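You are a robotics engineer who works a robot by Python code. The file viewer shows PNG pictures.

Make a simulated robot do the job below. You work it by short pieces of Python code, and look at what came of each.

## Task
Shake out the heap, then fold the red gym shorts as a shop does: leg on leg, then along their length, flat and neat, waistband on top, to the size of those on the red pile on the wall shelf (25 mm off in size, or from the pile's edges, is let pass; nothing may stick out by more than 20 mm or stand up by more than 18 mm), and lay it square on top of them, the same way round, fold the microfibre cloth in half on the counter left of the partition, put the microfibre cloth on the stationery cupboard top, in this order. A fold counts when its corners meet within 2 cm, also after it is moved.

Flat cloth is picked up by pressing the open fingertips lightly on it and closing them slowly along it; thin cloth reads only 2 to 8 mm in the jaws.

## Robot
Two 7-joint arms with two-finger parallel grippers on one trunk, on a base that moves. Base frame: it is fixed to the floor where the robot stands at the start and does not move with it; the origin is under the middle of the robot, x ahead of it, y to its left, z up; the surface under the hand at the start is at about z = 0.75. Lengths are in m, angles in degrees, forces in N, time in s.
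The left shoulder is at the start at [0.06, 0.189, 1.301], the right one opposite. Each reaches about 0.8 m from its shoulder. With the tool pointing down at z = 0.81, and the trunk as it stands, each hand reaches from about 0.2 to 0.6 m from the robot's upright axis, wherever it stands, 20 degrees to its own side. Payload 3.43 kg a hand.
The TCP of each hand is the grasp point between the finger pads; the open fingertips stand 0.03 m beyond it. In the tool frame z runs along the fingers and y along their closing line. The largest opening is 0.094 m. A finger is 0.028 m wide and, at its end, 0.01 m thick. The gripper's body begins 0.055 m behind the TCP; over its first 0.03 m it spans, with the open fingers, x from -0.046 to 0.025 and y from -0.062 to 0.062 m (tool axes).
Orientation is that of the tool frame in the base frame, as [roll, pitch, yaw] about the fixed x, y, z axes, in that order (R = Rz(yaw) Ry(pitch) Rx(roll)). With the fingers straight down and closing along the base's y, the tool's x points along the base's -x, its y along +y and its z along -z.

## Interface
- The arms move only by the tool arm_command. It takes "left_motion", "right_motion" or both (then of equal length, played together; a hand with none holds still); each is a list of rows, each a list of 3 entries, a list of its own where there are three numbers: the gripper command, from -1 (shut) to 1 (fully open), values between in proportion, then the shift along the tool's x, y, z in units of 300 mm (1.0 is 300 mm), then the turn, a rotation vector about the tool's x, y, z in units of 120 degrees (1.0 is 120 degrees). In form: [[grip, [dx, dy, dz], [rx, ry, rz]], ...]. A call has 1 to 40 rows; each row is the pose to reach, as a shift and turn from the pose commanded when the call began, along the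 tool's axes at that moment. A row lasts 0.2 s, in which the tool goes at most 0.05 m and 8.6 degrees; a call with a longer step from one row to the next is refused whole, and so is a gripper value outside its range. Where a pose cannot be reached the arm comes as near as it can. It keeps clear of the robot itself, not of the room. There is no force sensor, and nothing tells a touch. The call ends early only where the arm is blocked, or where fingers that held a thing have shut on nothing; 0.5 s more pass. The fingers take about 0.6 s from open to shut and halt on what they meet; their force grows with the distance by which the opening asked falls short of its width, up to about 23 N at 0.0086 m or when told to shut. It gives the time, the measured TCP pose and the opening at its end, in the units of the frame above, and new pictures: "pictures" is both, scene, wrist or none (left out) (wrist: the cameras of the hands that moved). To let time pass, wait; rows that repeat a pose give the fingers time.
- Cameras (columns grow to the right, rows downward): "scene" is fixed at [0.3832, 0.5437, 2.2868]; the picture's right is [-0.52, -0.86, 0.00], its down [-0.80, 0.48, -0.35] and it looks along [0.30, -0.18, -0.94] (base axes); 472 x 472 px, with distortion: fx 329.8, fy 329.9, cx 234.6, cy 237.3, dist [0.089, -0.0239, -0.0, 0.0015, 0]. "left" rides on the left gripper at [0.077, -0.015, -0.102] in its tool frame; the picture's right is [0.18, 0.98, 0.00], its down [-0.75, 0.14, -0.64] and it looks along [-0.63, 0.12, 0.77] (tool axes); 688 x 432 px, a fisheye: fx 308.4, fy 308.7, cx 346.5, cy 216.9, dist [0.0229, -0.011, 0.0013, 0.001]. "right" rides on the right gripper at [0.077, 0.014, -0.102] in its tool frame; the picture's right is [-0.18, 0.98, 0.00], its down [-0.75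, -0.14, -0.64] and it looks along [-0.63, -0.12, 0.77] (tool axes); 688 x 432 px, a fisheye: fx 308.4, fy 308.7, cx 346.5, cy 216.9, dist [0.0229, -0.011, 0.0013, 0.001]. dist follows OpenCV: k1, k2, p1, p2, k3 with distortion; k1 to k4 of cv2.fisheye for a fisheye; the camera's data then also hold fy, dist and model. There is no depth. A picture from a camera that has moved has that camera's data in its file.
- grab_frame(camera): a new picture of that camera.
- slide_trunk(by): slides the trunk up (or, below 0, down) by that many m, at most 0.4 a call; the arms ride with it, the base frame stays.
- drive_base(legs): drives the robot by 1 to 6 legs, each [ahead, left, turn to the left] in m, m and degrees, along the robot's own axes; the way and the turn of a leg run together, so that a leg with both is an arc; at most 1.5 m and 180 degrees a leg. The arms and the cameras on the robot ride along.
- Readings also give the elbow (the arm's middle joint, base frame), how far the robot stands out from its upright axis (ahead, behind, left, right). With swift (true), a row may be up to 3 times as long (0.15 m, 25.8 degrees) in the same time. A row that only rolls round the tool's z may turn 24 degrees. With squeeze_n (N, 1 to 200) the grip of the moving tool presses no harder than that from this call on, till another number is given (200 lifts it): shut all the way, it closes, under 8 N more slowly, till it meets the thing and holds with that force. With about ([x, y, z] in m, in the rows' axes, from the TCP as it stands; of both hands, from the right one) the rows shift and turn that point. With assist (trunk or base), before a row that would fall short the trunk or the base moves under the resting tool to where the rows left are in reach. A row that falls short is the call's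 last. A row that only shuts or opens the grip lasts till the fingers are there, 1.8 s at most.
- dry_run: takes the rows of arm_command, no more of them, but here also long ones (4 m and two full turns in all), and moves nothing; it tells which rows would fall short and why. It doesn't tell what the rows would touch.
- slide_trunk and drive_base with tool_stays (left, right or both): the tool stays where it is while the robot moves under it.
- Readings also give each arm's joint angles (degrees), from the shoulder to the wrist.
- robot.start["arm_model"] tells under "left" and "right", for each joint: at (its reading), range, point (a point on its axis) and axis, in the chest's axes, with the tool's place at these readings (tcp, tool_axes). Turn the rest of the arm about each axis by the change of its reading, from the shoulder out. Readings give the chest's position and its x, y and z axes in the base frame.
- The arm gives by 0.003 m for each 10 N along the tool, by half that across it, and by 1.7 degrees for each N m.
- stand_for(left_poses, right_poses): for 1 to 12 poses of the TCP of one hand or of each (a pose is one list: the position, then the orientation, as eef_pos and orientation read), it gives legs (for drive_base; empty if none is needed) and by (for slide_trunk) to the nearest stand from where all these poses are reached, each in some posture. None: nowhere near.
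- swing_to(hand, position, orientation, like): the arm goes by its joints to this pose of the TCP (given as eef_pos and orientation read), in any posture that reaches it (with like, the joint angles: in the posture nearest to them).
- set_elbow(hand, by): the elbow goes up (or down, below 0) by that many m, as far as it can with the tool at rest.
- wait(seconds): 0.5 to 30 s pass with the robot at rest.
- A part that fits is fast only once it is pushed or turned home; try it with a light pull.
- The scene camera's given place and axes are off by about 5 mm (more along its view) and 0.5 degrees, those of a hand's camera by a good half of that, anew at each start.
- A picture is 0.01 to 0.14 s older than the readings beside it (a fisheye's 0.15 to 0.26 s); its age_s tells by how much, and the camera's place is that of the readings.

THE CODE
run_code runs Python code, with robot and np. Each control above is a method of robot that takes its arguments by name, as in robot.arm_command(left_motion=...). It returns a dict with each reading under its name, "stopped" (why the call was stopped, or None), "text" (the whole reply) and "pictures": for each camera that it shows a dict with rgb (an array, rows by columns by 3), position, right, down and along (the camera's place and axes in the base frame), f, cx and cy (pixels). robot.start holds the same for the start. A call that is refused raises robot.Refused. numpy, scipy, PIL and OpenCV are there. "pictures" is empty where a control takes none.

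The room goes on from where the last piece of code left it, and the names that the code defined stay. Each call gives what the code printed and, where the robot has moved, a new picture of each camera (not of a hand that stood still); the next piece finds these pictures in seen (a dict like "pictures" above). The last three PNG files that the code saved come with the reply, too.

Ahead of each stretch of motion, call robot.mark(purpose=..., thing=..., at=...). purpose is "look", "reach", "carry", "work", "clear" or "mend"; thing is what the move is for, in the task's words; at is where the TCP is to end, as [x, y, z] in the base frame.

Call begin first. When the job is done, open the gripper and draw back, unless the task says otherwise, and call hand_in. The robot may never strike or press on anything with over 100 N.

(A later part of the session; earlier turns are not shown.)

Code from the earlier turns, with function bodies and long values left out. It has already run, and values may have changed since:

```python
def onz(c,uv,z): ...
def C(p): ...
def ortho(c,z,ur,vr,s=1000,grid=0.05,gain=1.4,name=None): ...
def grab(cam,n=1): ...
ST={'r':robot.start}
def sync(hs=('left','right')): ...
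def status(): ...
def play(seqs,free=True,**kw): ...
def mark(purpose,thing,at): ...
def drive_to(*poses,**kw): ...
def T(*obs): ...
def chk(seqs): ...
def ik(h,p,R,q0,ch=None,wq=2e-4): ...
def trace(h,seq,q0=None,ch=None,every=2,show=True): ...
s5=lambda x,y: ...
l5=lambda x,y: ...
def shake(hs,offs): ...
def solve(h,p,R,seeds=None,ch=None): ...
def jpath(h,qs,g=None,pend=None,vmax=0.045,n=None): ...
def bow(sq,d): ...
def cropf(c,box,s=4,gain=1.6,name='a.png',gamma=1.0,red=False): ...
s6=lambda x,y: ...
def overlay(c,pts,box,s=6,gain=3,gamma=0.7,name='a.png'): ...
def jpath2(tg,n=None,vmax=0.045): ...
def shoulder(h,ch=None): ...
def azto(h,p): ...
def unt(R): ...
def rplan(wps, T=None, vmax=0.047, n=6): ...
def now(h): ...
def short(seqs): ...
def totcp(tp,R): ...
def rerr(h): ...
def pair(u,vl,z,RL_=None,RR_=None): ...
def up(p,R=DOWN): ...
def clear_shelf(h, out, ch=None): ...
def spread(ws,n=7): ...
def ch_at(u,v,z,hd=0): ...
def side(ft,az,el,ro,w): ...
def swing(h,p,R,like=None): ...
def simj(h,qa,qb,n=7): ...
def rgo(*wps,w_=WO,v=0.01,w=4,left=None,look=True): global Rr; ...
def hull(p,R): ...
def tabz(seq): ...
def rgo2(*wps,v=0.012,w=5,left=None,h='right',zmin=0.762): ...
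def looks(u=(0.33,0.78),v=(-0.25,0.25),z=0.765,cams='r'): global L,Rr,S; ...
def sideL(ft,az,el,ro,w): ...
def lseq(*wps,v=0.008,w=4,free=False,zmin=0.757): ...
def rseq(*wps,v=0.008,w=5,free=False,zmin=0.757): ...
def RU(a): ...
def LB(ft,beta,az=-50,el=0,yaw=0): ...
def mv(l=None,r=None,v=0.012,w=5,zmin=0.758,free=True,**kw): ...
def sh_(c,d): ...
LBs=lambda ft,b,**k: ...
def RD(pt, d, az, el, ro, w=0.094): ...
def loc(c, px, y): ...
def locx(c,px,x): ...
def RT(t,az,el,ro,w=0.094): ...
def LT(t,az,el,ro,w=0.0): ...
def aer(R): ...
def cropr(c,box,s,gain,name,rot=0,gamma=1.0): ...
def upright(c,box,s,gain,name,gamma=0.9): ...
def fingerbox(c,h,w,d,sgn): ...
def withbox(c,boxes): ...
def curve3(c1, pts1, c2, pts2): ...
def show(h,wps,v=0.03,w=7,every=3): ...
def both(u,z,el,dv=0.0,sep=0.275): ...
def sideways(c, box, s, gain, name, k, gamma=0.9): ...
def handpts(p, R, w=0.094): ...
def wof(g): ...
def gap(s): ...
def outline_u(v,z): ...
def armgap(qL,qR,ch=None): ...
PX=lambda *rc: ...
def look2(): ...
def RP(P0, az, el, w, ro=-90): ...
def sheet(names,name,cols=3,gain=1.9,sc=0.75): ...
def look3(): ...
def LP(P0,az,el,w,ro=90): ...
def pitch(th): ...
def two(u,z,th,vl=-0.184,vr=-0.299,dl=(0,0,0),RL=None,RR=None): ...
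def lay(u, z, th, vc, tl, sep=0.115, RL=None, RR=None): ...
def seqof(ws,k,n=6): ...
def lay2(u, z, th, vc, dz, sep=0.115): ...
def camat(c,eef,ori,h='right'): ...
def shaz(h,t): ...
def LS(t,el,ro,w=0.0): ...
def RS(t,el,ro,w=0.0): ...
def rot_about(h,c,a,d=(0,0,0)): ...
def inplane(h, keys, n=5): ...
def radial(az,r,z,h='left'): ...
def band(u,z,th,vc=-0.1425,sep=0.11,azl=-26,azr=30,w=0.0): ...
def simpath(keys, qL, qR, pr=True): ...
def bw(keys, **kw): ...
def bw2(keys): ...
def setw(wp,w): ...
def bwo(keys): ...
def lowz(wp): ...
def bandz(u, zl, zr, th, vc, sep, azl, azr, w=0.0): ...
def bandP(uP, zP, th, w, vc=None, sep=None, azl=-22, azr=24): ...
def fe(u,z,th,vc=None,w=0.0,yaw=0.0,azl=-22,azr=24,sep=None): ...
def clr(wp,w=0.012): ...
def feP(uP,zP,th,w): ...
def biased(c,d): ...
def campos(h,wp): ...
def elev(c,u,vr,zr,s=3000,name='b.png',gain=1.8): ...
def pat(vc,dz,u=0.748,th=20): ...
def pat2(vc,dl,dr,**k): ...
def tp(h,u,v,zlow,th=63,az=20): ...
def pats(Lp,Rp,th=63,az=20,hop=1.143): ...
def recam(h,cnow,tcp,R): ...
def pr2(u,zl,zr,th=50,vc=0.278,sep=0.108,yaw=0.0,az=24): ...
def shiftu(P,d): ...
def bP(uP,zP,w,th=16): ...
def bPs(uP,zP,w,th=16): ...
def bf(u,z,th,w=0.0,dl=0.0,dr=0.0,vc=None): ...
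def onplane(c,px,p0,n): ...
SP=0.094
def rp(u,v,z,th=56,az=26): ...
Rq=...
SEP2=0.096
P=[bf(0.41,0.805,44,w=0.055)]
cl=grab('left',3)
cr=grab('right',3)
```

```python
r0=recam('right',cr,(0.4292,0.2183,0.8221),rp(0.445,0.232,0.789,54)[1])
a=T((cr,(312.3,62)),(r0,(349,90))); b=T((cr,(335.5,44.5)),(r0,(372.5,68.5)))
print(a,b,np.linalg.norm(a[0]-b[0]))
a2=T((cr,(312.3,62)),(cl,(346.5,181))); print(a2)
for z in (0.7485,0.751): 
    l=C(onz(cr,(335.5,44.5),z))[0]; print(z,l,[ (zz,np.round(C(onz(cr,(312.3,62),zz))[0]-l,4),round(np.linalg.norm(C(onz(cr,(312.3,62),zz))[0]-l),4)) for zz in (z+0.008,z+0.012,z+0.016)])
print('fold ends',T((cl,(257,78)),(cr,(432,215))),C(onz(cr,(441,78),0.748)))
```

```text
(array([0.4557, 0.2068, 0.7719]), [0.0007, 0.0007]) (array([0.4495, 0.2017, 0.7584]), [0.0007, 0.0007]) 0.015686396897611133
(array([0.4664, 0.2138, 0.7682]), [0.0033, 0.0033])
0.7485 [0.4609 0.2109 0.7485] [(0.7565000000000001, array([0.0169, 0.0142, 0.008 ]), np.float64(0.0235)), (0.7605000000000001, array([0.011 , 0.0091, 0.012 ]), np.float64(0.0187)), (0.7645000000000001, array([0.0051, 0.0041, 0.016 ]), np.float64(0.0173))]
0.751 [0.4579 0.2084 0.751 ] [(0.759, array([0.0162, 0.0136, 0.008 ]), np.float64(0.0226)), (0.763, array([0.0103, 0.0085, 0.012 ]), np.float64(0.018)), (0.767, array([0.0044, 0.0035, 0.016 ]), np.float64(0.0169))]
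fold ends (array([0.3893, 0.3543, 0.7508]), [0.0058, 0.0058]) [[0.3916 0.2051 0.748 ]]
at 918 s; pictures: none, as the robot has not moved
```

```python
VC2=0.280
mark('reach','microfibre cloth: fold edge',(0.381,0.28,0.77))
P=[bP(0.366,0.765,0.055,th=32),bP(0.364,0.732,0.055,th=18),bP(0.378,0.724,0.055,th=16)]
mv(l=[p[0] for p in P],r=[p[1] for p in P],v=0.016,w=6,zmin=0.758)
Q=[bP(0.395,0.724,0.055),bP(0.405,0.725,0.055),bP(0.407,0.731,0.052),bP(0.407,0.739,0.046),bP(0.407,0.746,0.04)]
play({'left':[q[0] for q in Q],'right':[q[1] for q in Q]})
status(); print(ST['err'])
cl=grab('left',3); cr=grab('right',3)
sideways(cl,(260,40,460,260),4.5,2.2,'b.png',-1)
sideways(cr,(240,40,440,260),4.5,2.2,'c.png',1)
```

```text
w 0.0543 0.0543 qL [-13.7, 29.1, 68.4, 102.9, -11.0, -96.0, -87.3] qR [-13.9, 32.5, 64.8, 104.0, -12.8, -96.5, -87.8] tabz 9
t 921.5 stopped None base [-0.0451  0.2766] -0.1 chest z 0.9919
  left tcp [0.3858 0.3401 0.775 ] tip [0.4121 0.3279 0.7673] z [ 0.88 -0.41 -0.26] y [0.28 0.   0.96] w 0.0407 err [0. 0. 0.] 
      q [-12.4, 26.2, 64.4, 103.9, -12.0, -89.4, -86.2] elb [0.238 0.416 1.099]
  right tcp [0.3865 0.2191 0.7709] tip [0.4124 0.2323 0.7636] z [ 0.86  0.44 -0.24] y [-0.27  0.   -0.96] w 0.0407 err [0. 0. 0.] 
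      q [-12.1, 30.0, 61.3, 104.4, -14.5, -91.1, -86.7] elb [0.247 0.137 1.092]
{'left': array([-0.0004, -0.0001,  0.0002]), 'right': array([-0.0001,  0.0002,  0.0002])}
at 921 s; pictures: scene, right, left, b.png, c.png
```

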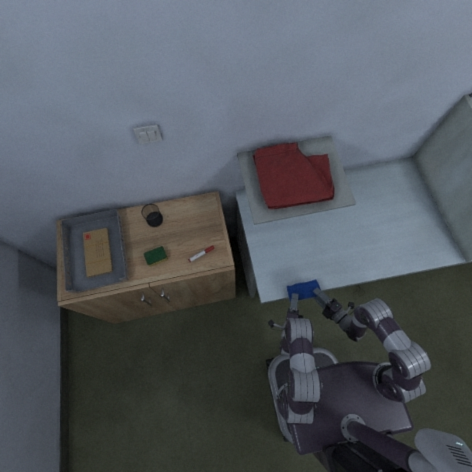

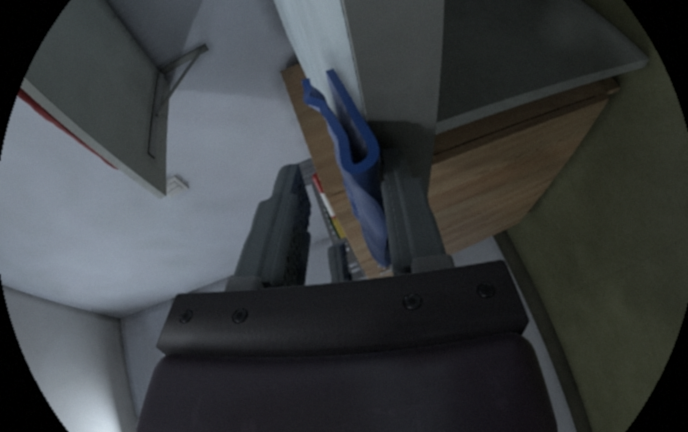

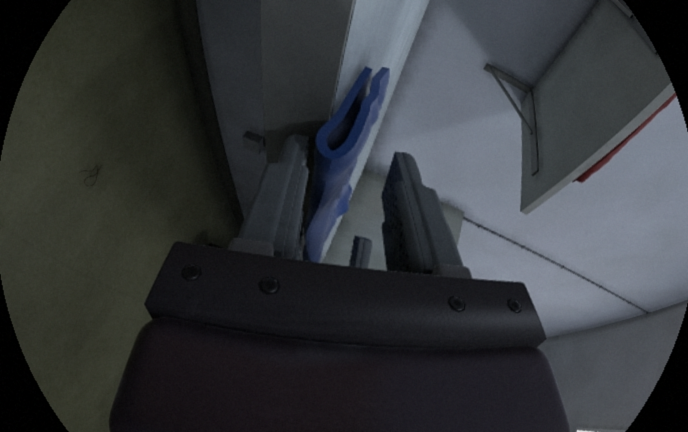

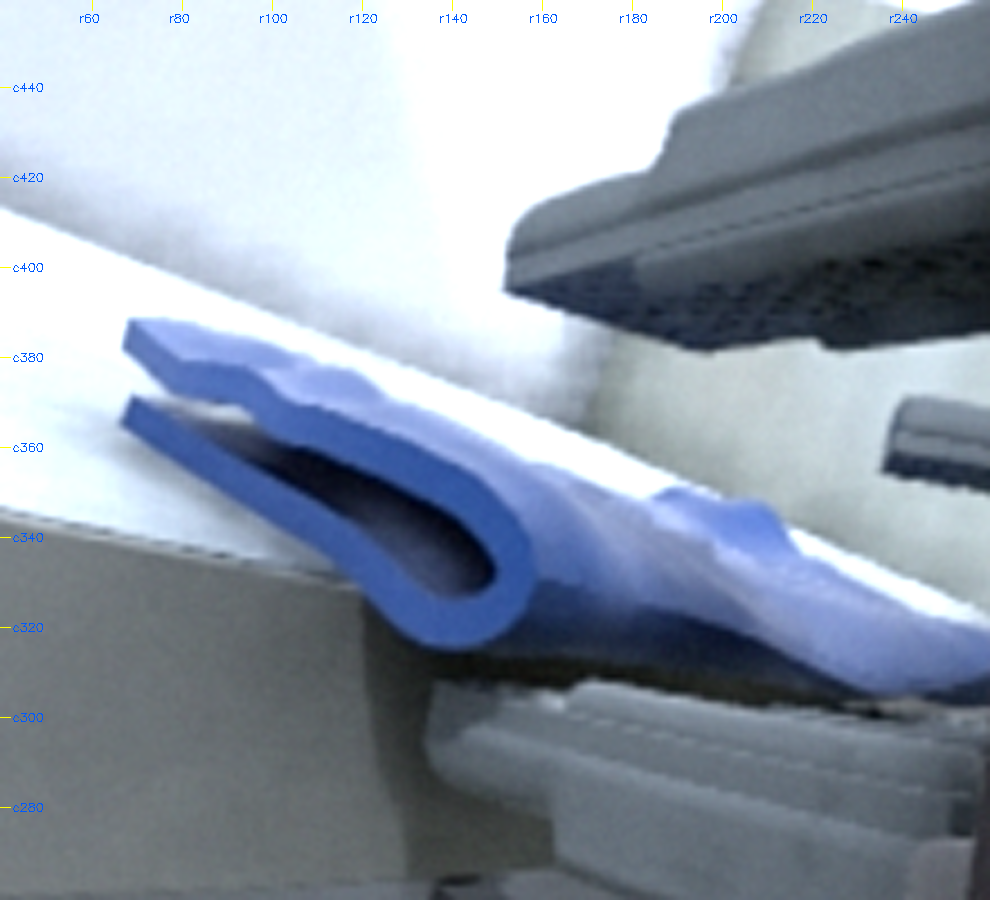

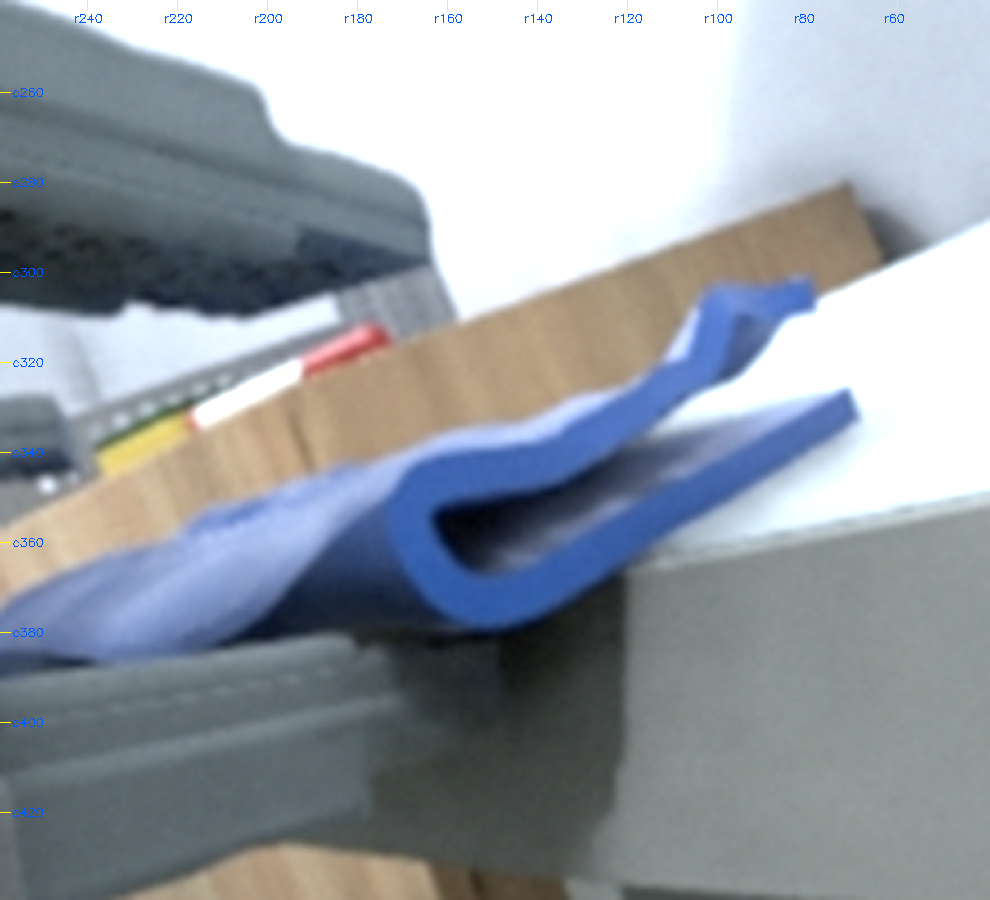

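```python
def bPs(uP,zP,w,th=16,wmin=0.007):
    t=np.radians(th); ww=max(w,wmin)
    a=band(uP+np.sin(t)*ww/2,zP+0.002+np.cos(t)*ww/2,th,vc=VC2,sep=SEP2,azl=-24,azr=26,w=w)[0]
    b=band(uP+np.sin(t)*ww/2,zP-0.002+np.cos(t)*ww/2,th,vc=VC2,sep=SEP2,azl=-24,azr=26,w=w)[1]
    return a,b
Q=[bPs(0.4075,0.749,0.030),bPs(0.408,0.751,0.021),bPs(0.408,0.752,0.013),bPs(0.408,0.753,0.0),bPs(0.408,0.753,0.0)]
play({'left':[q[0] for q in Q],'right':[q[1] for q in Q]})
status(); print(ST['err'])
cs=grab('scene',6); cl=grab('left',3); cr=grab('right',3)
sideways(cl,(260,40,460,260),4.5,2.2,'b.png',-1)
sideways(cr,(240,40,440,260),4.5,2.2,'c.png',1)
ortho(biased(cs,(0.006,0.01,0)),0.80,(0.50,1.05),(0.42,1.02),s=1500,name='a.png',gain=1.6)
```

```text
t 922.5 stopped None base [-0.0451  0.2766] -0.1 chest z 0.9919
  left tcp [0.3827 0.3398 0.7657] tip [0.4091 0.3277 0.7581] z [ 0.88 -0.4  -0.25] y [ 0.28 -0.    0.96] w 0.0061 err [0. 0. 0.] 
      q [-12.8, 28.1, 65.3, 102.3, -11.4, -90.7, -86.8] elb [0.241 0.414 1.088]
  right tcp [0.3832 0.2192 0.7622] tip [0.4092 0.2322 0.7547] z [ 0.87  0.43 -0.25] y [-0.28  0.   -0.96] w 0.0061 err [0. 0. 0.] 
      q [-12.6, 31.6, 62.1, 103.1, -13.6, -92.0, -86.9] elb [0.248 0.14  1.083]
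{'left': array([ 0.0001, -0.0004, -0.0002]), 'right': array([0.0002, 0.0003, 0.0004])}
at 923 s; pictures: scene, right, left, b.png, c.png, a.png
```

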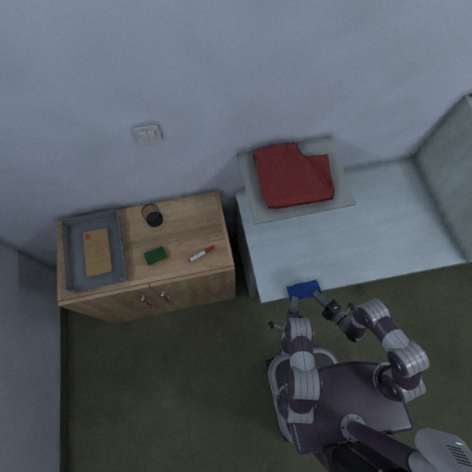

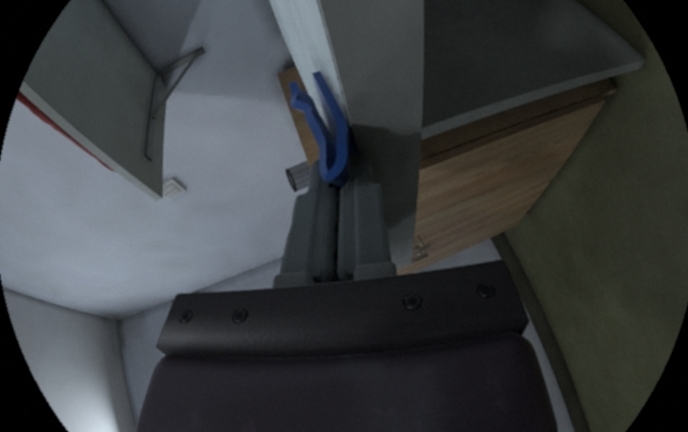

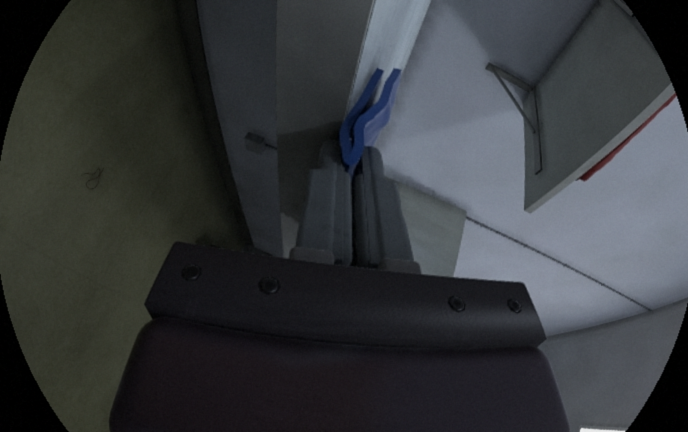

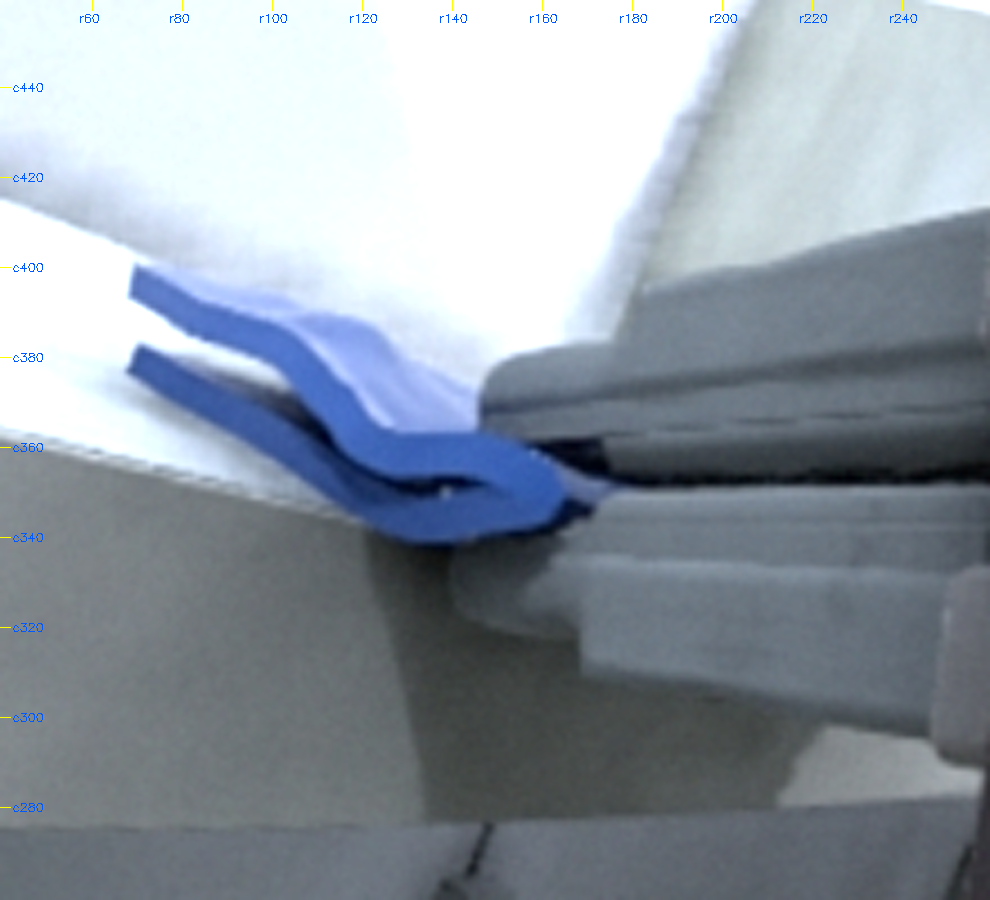

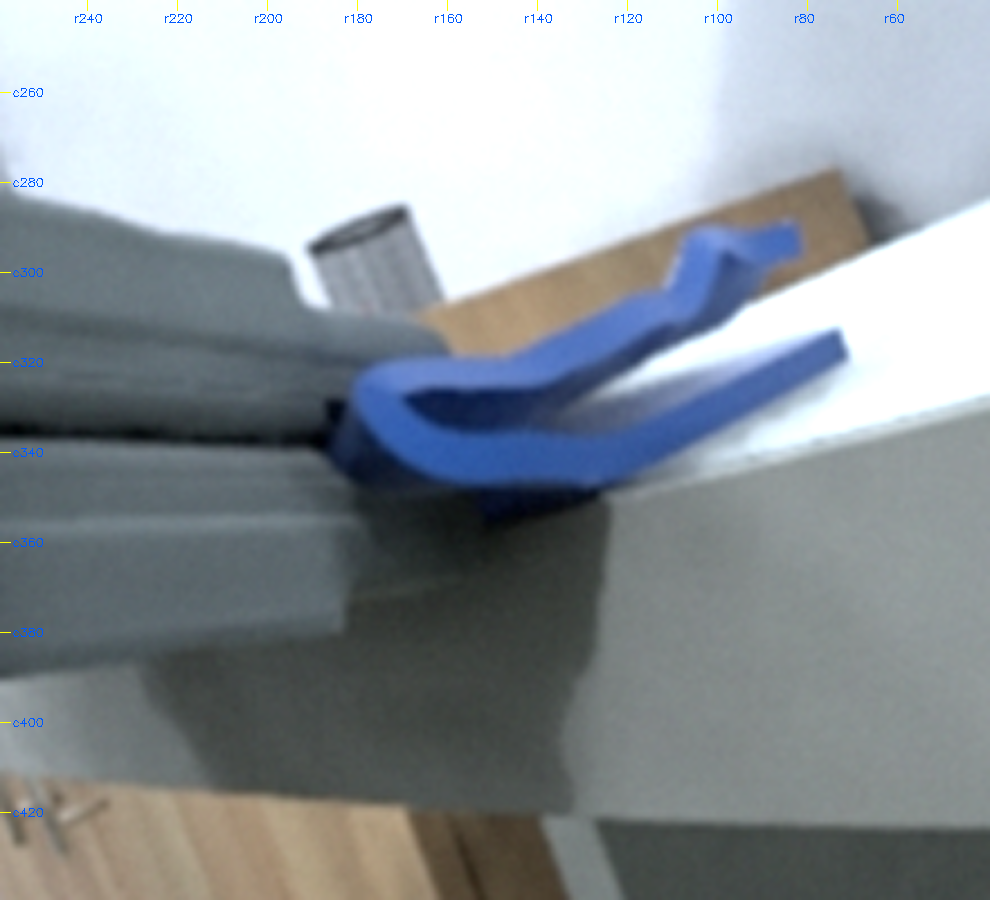

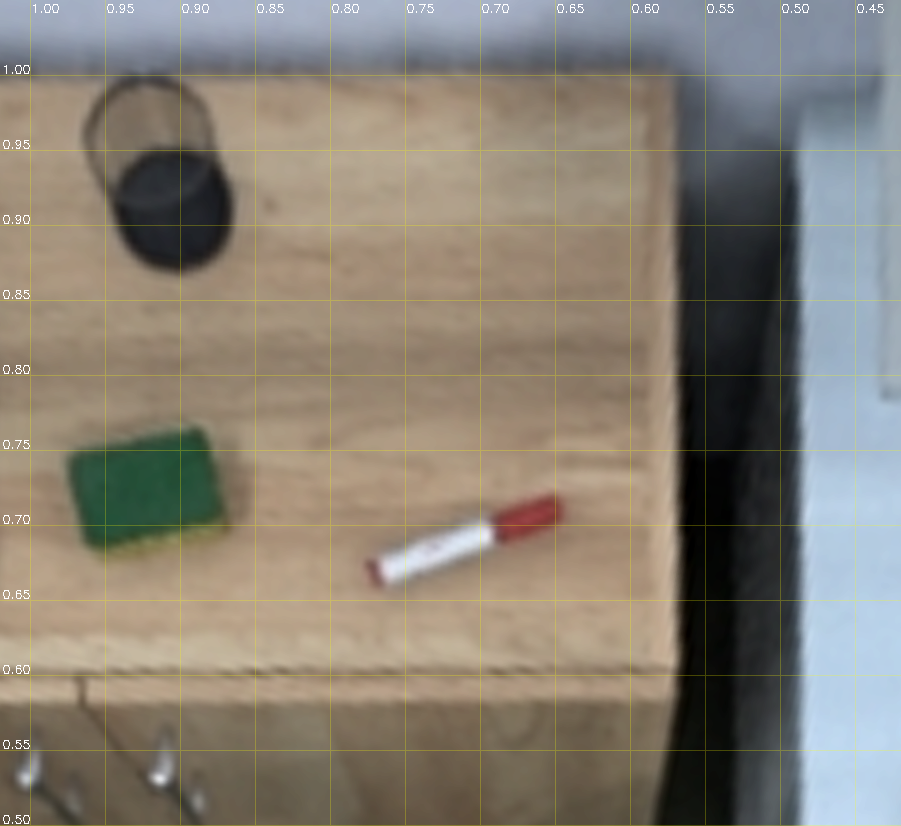

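```python
mark('carry','microfibre cloth',(0.66,0.69,0.93))
P=[bf(0.410,0.775,17),bf(0.42,0.83,22),bf(0.44,0.915,28)]
mv(l=[p[0] for p in P],r=[p[1] for p in P],v=0.018,w=5,zmin=0.758)
status()
cl=grab('left',2); cr=grab('right',2)
sideways(cl,(220,20,460,260),4,2.2,'b.png',-1)
sideways(cr,(240,20,480,260),4,2.2,'c.png',1)
```

```text
w 0.0061 0.0061 qL [-10.0, -2.3, 37.6, 125.0, -21.4, -46.3, -70.3] qR [-9.7, 0.7, 35.6, 125.7, -23.6, -48.3, -69.0] tabz 0.965
t 924.8 stopped None base [-0.0451  0.2766] -0.1 chest z 0.9919
  left tcp [0.415  0.3399 0.93  ] tip [0.4393 0.3277 0.9173] z [ 0.81 -0.41 -0.42] y [ 0.46 -0.    0.89] w 0.0061 err [0. 0. 0.] 
      q [-10.0, -2.3, 37.6, 125.0, -21.4, -46.3, -70.3] elb [0.127 0.445 1.261]
  right tcp [0.4156 0.2181 0.9252] tip [0.4394 0.2313 0.9126] z [ 0.79  0.44 -0.42] y [-0.47 -0.   -0.88] w 0.0061 err [0. 0. 0.] 
      q [-9.7, 0.7, 35.6, 125.7, -23.6, -48.3, -69.0] elb [0.137 0.108 1.259]
at 925 s; pictures: scene, right, left, b.png, c.png
```

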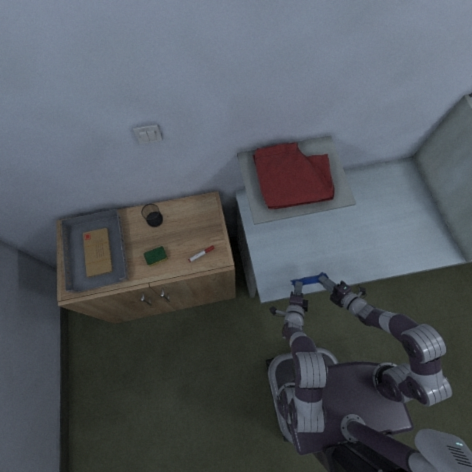

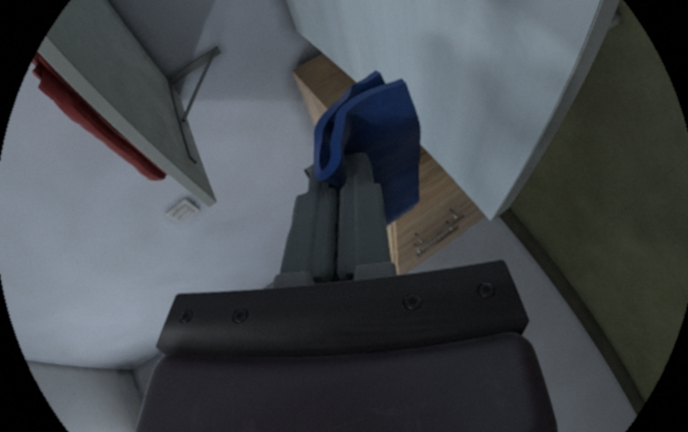

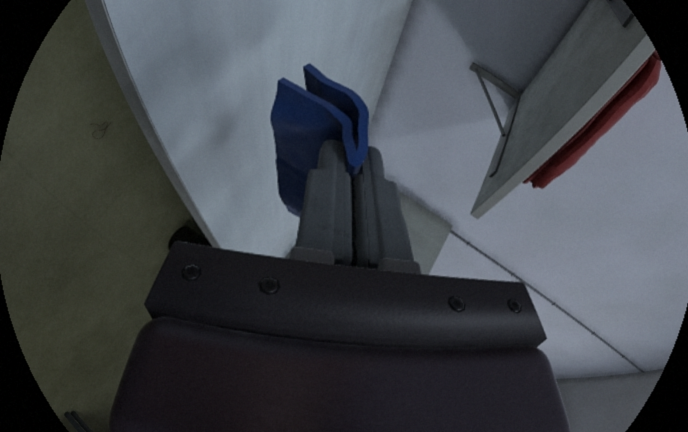

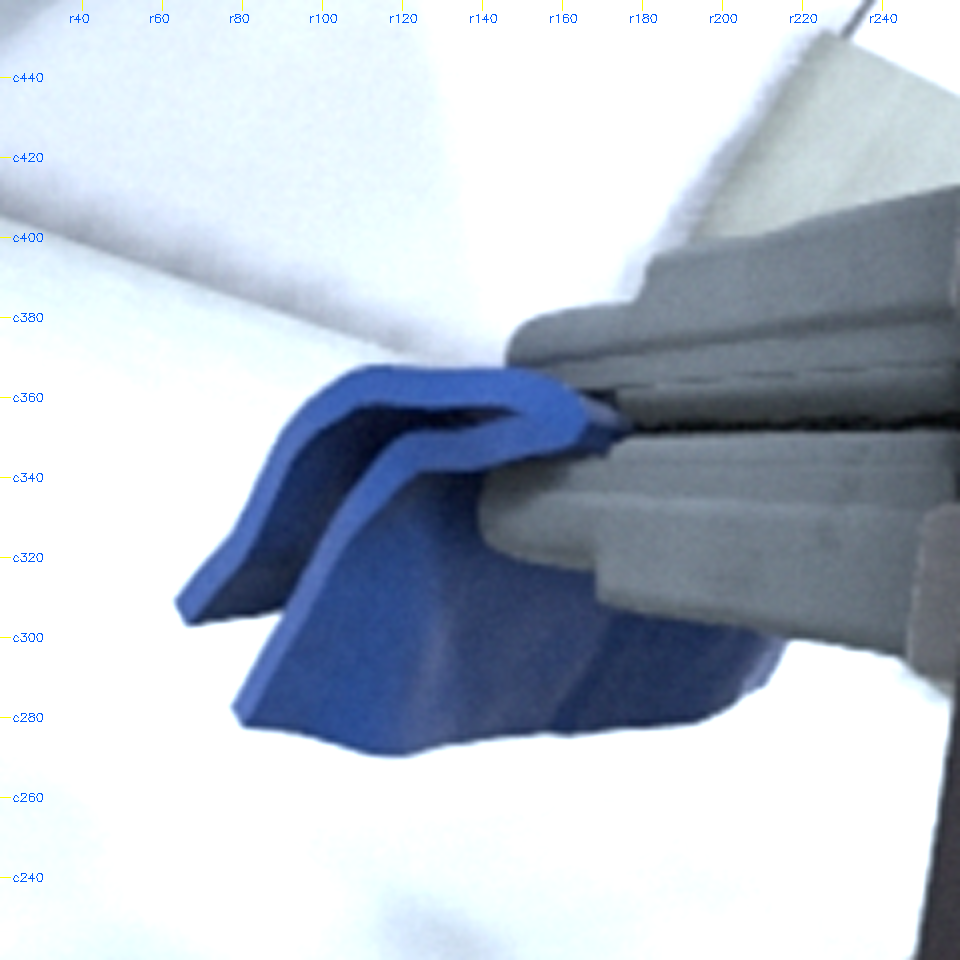

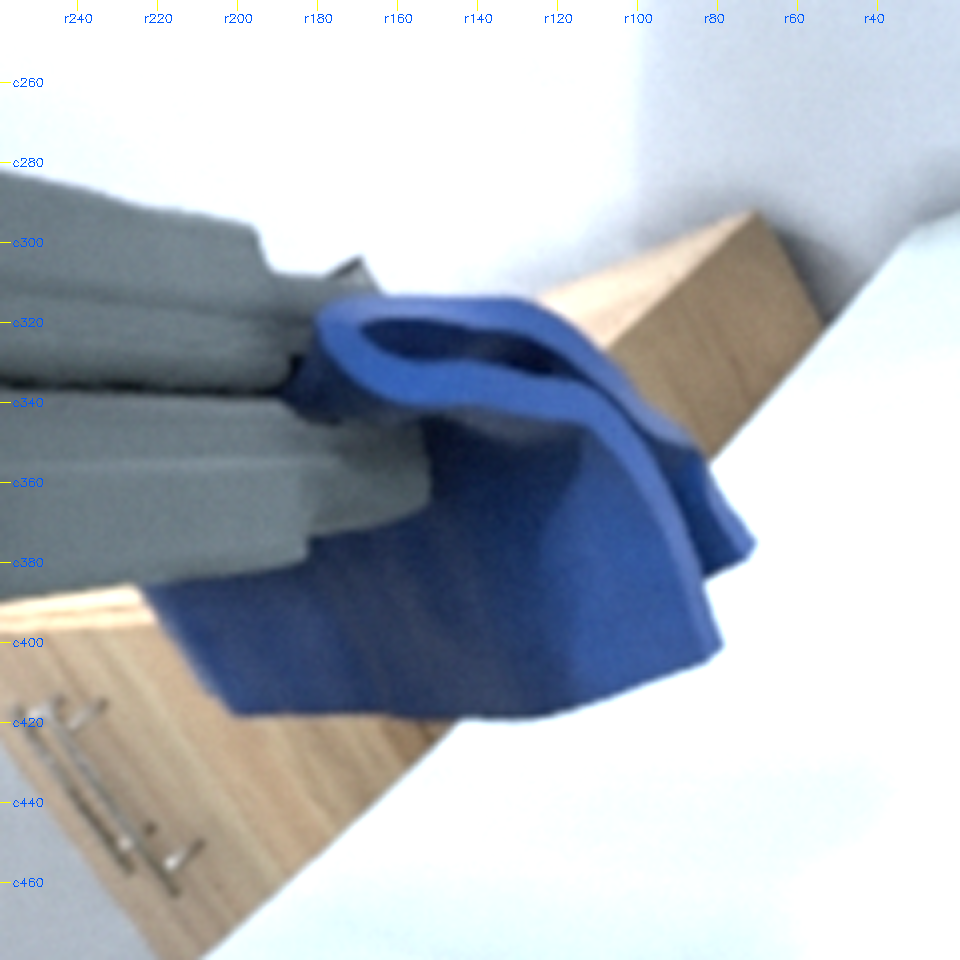

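```python
drive_to((0.19,0.685,0))
status()
cs=grab('scene',4); cl=grab('left',3); cr=grab('right',3)
```

```text
t 928.6 stopped None base [0.1887 0.6816] 0.3 chest z 0.9919
  left tcp [0.6459 0.7465 0.9298] tip [0.67   0.7343 0.9169] z [ 0.81 -0.41 -0.43] y [0.47 0.   0.88] w 0.0061 err [0. 0. 0.] 
      q [-9.7, -2.3, 37.3, 125.0, -22.1, -45.9, -69.5] elb [0.356 0.851 1.261]
  right tcp [0.6474 0.6246 0.9253] tip [0.6712 0.6379 0.9126] z [ 0.79  0.44 -0.42] y [-0.47 -0.   -0.88] w 0.0061 err [0. 0. 0.] 
      q [-9.8, 0.7, 35.5, 125.6, -23.5, -48.0, -69.1] elb [0.368 0.513 1.259]
at 929 s; pictures: scene, right, left
```

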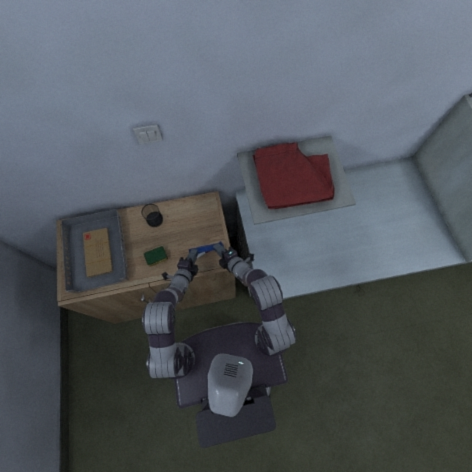

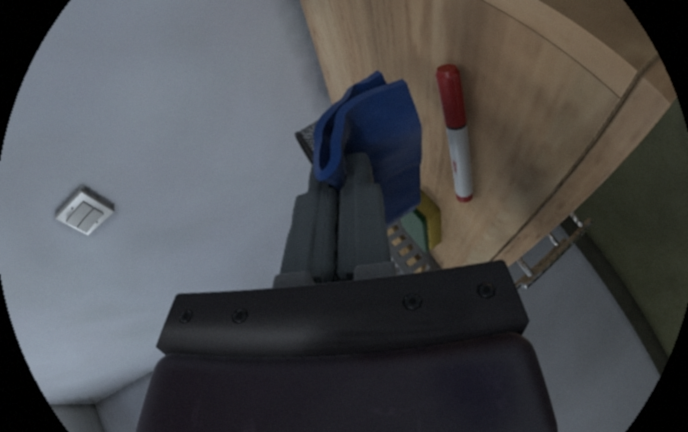

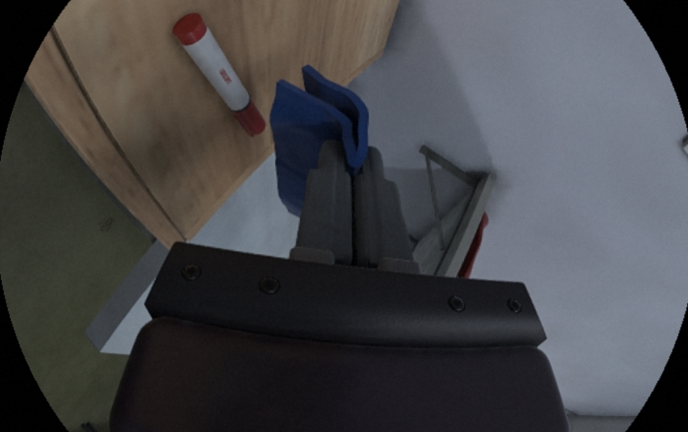

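```python
print('pen tail',T((cl,(188,27)),(cr,(465,199))))
print('pen cap',T((cl,(257,131)),(cr,(447,71))))
print('top corner',T((cl,(186,241)),(cr,(638,71))))
print('pen cap joint',T((cl,(241,104)),(cr,(456,125))))
sync()
VC2=0.688
LD=[(0.78,0.905,34),(0.875,0.885,40),(0.895,0.868,41),(0.885,0.848,41),(0.872,0.832,41),(0.862,0.822,41)]
P=[bf(*k) for k in LD]
show('left',[p[0] for p in P]); show('right',[p[1] for p in P])
for k,p in zip(LD,P):
    out=[]
    for wp in p:
        H=np.array(handpts(wp[0],wp[1],0.007)); t=wp[0]+wp[1][:,2]*0.03
        far=H[np.linalg.norm(H-t,axis=1)>0.06]; i=np.argmin(far[:,2])
        out.append((round(lowz(wp)[2],3),np.round(far[i],3).tolist(),round(H[:,1].max(),3),round(H[:,1].min(),3)))
    print(k,out)
```

```text
pen tail (array([0.6621, 0.7759, 0.8133]), [0.004, 0.004])
pen cap (array([0.7068, 0.6521, 0.8138]), [0.0032, 0.0032])
top corner (array([0.6048, 0.577 , 0.8002]), [0.0021, 0.0021])
pen cap joint (array([0.6919, 0.6959, 0.8139]), [0.004, 0.004])
left rows 10 short []
0 [ -9.  -0.  36. 122. -23. -44. -68.] err 0.000 0.0 elb [0.36 0.85 1.26] wr [0.49 0.83 1.02]
3 [ -6.  18.  25. 103. -40. -30. -50.] err 0.000 0.0 elb [0.43 0.85 1.23] wr [0.6  0.83 1.03]
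6 [ -5.  45.   4.  84. -79. -21.  -8.] err 0.000 0.0 elb [0.5  0.85 1.18] wr [0.72 0.83 1.02]
9 [ -5.  44.  15.  83. -59. -24. -29.] err 0.000 0.0 elb [0.51 0.85 1.16] wr [0.7  0.83 0.96]
shelf 0.313
right rows 10 short []
0 [ -9.   3.  34. 123. -25. -46. -67.] err 0.000 0.0 elb [0.38 0.51 1.26] wr [0.5  0.53 1.01]
3 [ -7.  21.  23. 104. -41. -32. -50.] err 0.000 0.0 elb [0.44 0.52 1.23] wr [0.61 0.54 1.02]
6 [ -5.  46.   4.  83. -78. -22.  -9.] err 0.000 0.0 elb [0.5  0.52 1.18] wr [0.72 0.54 1.02]
9 [ -5.  46.  14.  83. -60. -26. -29.] err 0.000 0.0 elb [0.51 0.52 1.15] wr [0.7  0.54 0.96]
shelf 0.073
(0.78, 0.905, 34) [(np.float64(0.896), [0.689, 0.793, 0.893], np.float64(0.89), np.float64(0.723)), (np.float64(0.891), [0.691, 0.58, 0.888], np.float64(0.653), np.float64(0.478))]
(0.875, 0.885, 40) [(np.float64(0.876), [0.783, 0.793, 0.883], np.float64(0.89), np.float64(0.723)), (np.float64(0.871), [0.785, 0.58, 0.878], np.float64(0.653), np.float64(0.478))]
(0.895, 0.868, 41) [(np.float64(0.859), [0.803, 0.793, 0.867], np.float64(0.89), np.float64(0.723)), (np.float64(0.854), [0.805, 0.58, 0.862], np.float64(0.653), np.float64(0.478))]
(0.885, 0.848, 41) [(np.float64(0.839), [0.793, 0.793, 0.847], np.float64(0.89), np.float64(0.723)), (np.float64(0.834), [0.795, 0.58, 0.842], np.float64(0.653), np.float64(0.478))]
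(0.872, 0.832, 41) [(np.float64(0.823), [0.78, 0.793, 0.831], np.float64(0.89), np.float64(0.723)), (np.float64(0.818), [0.782, 0.58, 0.826], np.float64(0.653), np.float64(0.478))]
(0.862, 0.822, 41) [(np.float64(0.813), [0.77, 0.793, 0.821], np.float64(0.89), np.float64(0.723)), (np.float64(0.808), [0.772, 0.58, 0.816], np.float64(0.653), np.float64(0.478))]
at 929 s; pictures: scene
```

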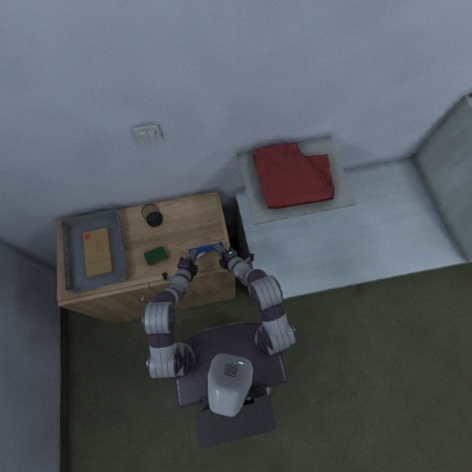

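```python
VC2=0.698
mark('carry','microfibre cloth',(0.829,0.698,0.84))
P=[bf(*k) for k in [(0.78,0.905,34),(0.868,0.886,40),(0.886,0.868,41)]]
mv(l=[p[0] for p in P],r=[p[1] for p in P],v=0.025,w=5,zmin=0.758)
Q=[bf(*k) for k in [(0.886,0.859,41),(0.882,0.852,41),(0.875,0.845,41),(0.868,0.838,41),(0.861,0.831,41),(0.855,0.825,41),(0.850,0.822,41)]]
play({'left':[q[0] for q in Q],'right':[q[1] for q in Q]})
status(); print(ST['err'])
cl=grab('left',2); cr=grab('right',2)
sideways(cl,(240,20,460,240),4,2.0,'b.png',-1)
sideways(cr,(240,20,460,240),4,2.0,'c.png',1)
```

```text
w 0.0061 0.0061 qL [-3.6, 45.5, 5.8, 82.8, -79.0, -21.8, -9.8] qR [-6.3, 46.9, 5.0, 82.4, -76.1, -21.6, -10.2] tabz 0.862
t 934.1 stopped None base [0.1888 0.6816] 0.3 chest z 0.992
  left tcp [0.8289 0.7575 0.8425] tip [0.8495 0.7453 0.8245] z [ 0.69 -0.41 -0.6 ] y [0.66 0.   0.75] w 0.0061 err [0. 0. 0.] 
      q [-3.9, 40.4, 18.0, 86.0, -57.7, -25.6, -32.4] elb [0.501 0.853 1.167]
  right tcp [0.8293 0.6362 0.8368] tip [0.8497 0.6494 0.8192] z [ 0.68  0.44 -0.59] y [-0.66  0.   -0.76] w 0.0061 err [0. 0. 0.] 
      q [-6.8, 42.1, 17.6, 85.3, -53.5, -25.9, -34.4] elb [0.505 0.524 1.161]
{'left': array([-0.0004, -0.0007,  0.0005]), 'right': array([-0.0004, -0.0006, -0.0009])}
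at 934 s; pictures: scene, right, left, b.png, c.png
```

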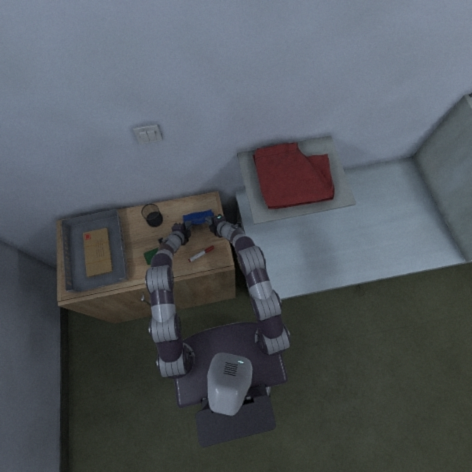

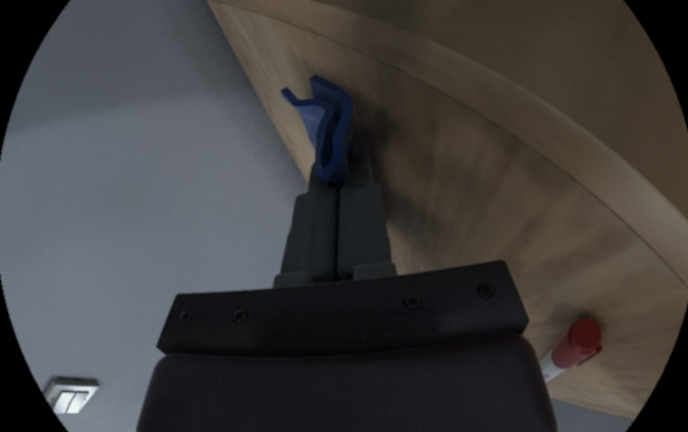

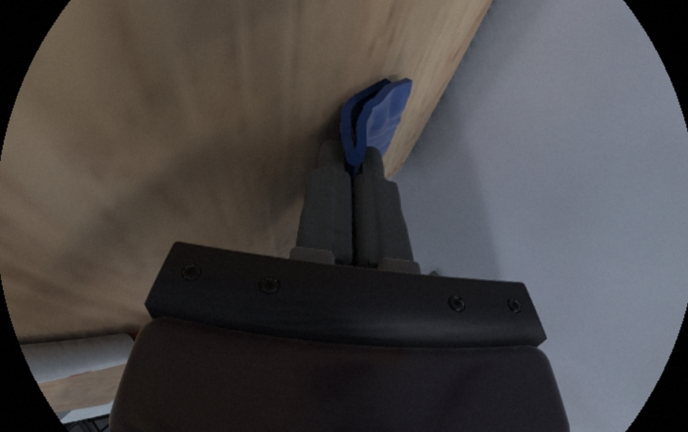

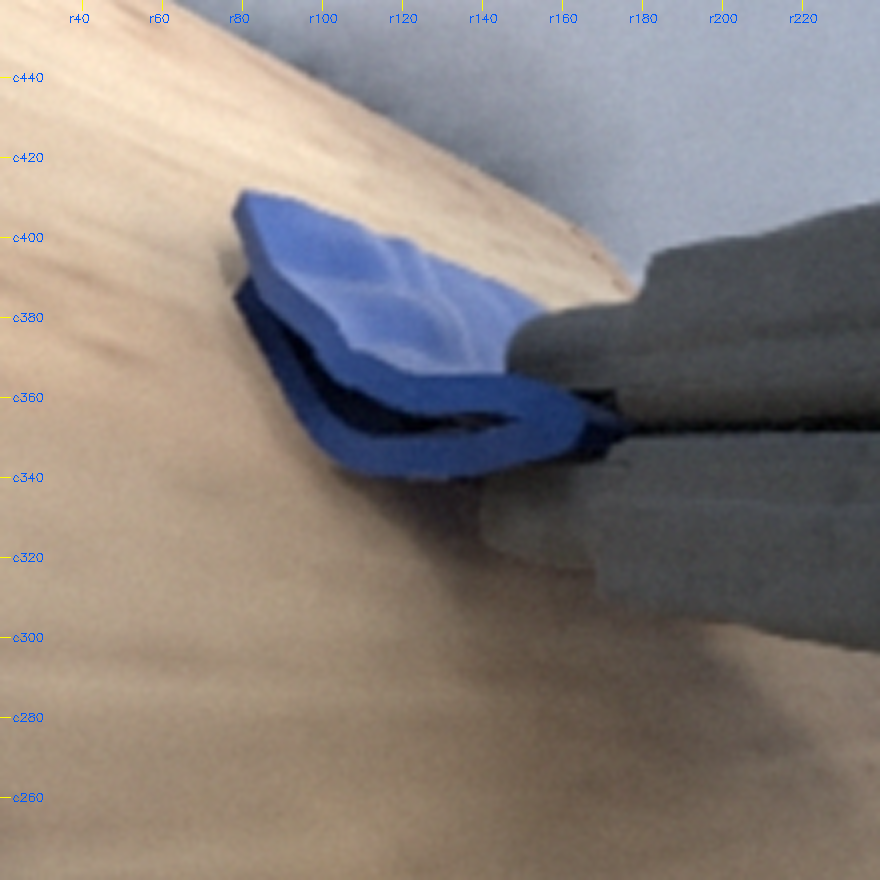

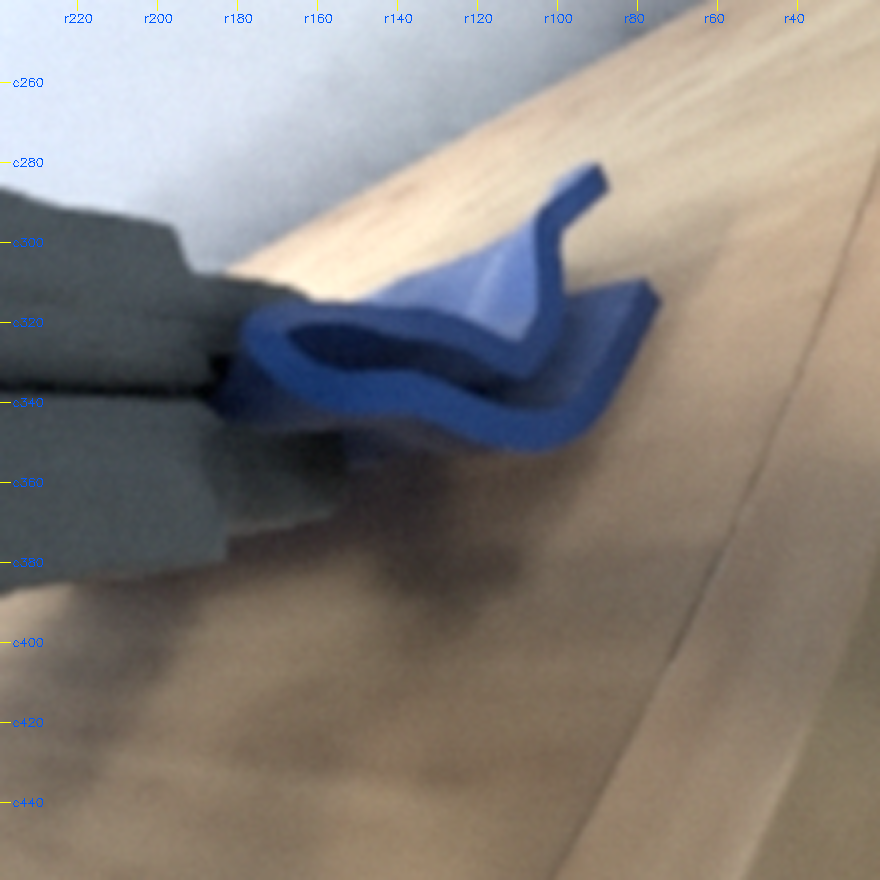

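```python
mark('clear','microfibre cloth',(0.79,0.698,0.885))
u0=0.850-np.sin(np.radians(41))*0.003; z0=0.822-np.cos(np.radians(41))*0.003
Q=[bPs(u0,z0,0.018,41),bPs(u0,z0,0.032,41),bPs(u0-0.006,z0,0.04,42),bPs(u0-0.016,z0+0.001,0.04,44),bPs(u0-0.027,z0+0.003,0.04,46),bPs(u0-0.036,z0+0.011,0.04,48),bPs(u0-0.04,z0+0.026,0.04,50),bPs(u0-0.04,z0+0.04,0.04,52)]
for q in Q[2:]:
    H=np.vstack([np.array(handpts(wp[0],wp[1],0.04)) for wp in q]); m=H[:,0]<0.735
    print(round(H[m,2].min(),3),end=' ')
play({'left':[q[0] for q in Q],'right':[q[1] for q in Q]})
status()
cs=grab('scene',4); cl=grab('left',3); cr=grab('right',3)
cropf(cl,(260,10,480,230),s=4,gain=2.0,name='b.png'); cropf(cr,(220,10,440,230),s=4,gain=2.0,name='c.png')
```

```text
0.86 0.856 0.854 0.857 0.867 0.883 t 936.3 stopped None base [0.1888 0.6816] 0.3 chest z 0.992
  left tcp [0.8071 0.7582 0.895 ] tip [0.824  0.7462 0.8734] z [ 0.56 -0.4  -0.72] y [0.79 0.01 0.61] w 0.0407 err [0. 0. 0.] 
      q [-4.0, 40.2, -0.4, 95.8, -102.7, -21.9, 17.2] elb [0.475 0.854 1.213]
  right tcp [0.8074 0.6377 0.891 ] tip [0.824  0.6508 0.8697] z [ 0.55  0.44 -0.71] y [-0.79 -0.   -0.62] w 0.0407 err [0. 0. 0.] 
      q [-6.9, 41.5, -0.6, 95.0, -99.2, -21.6, 15.8] elb [0.48  0.521 1.208]
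at 936 s; pictures: scene, right, left, b.png, c.png
```

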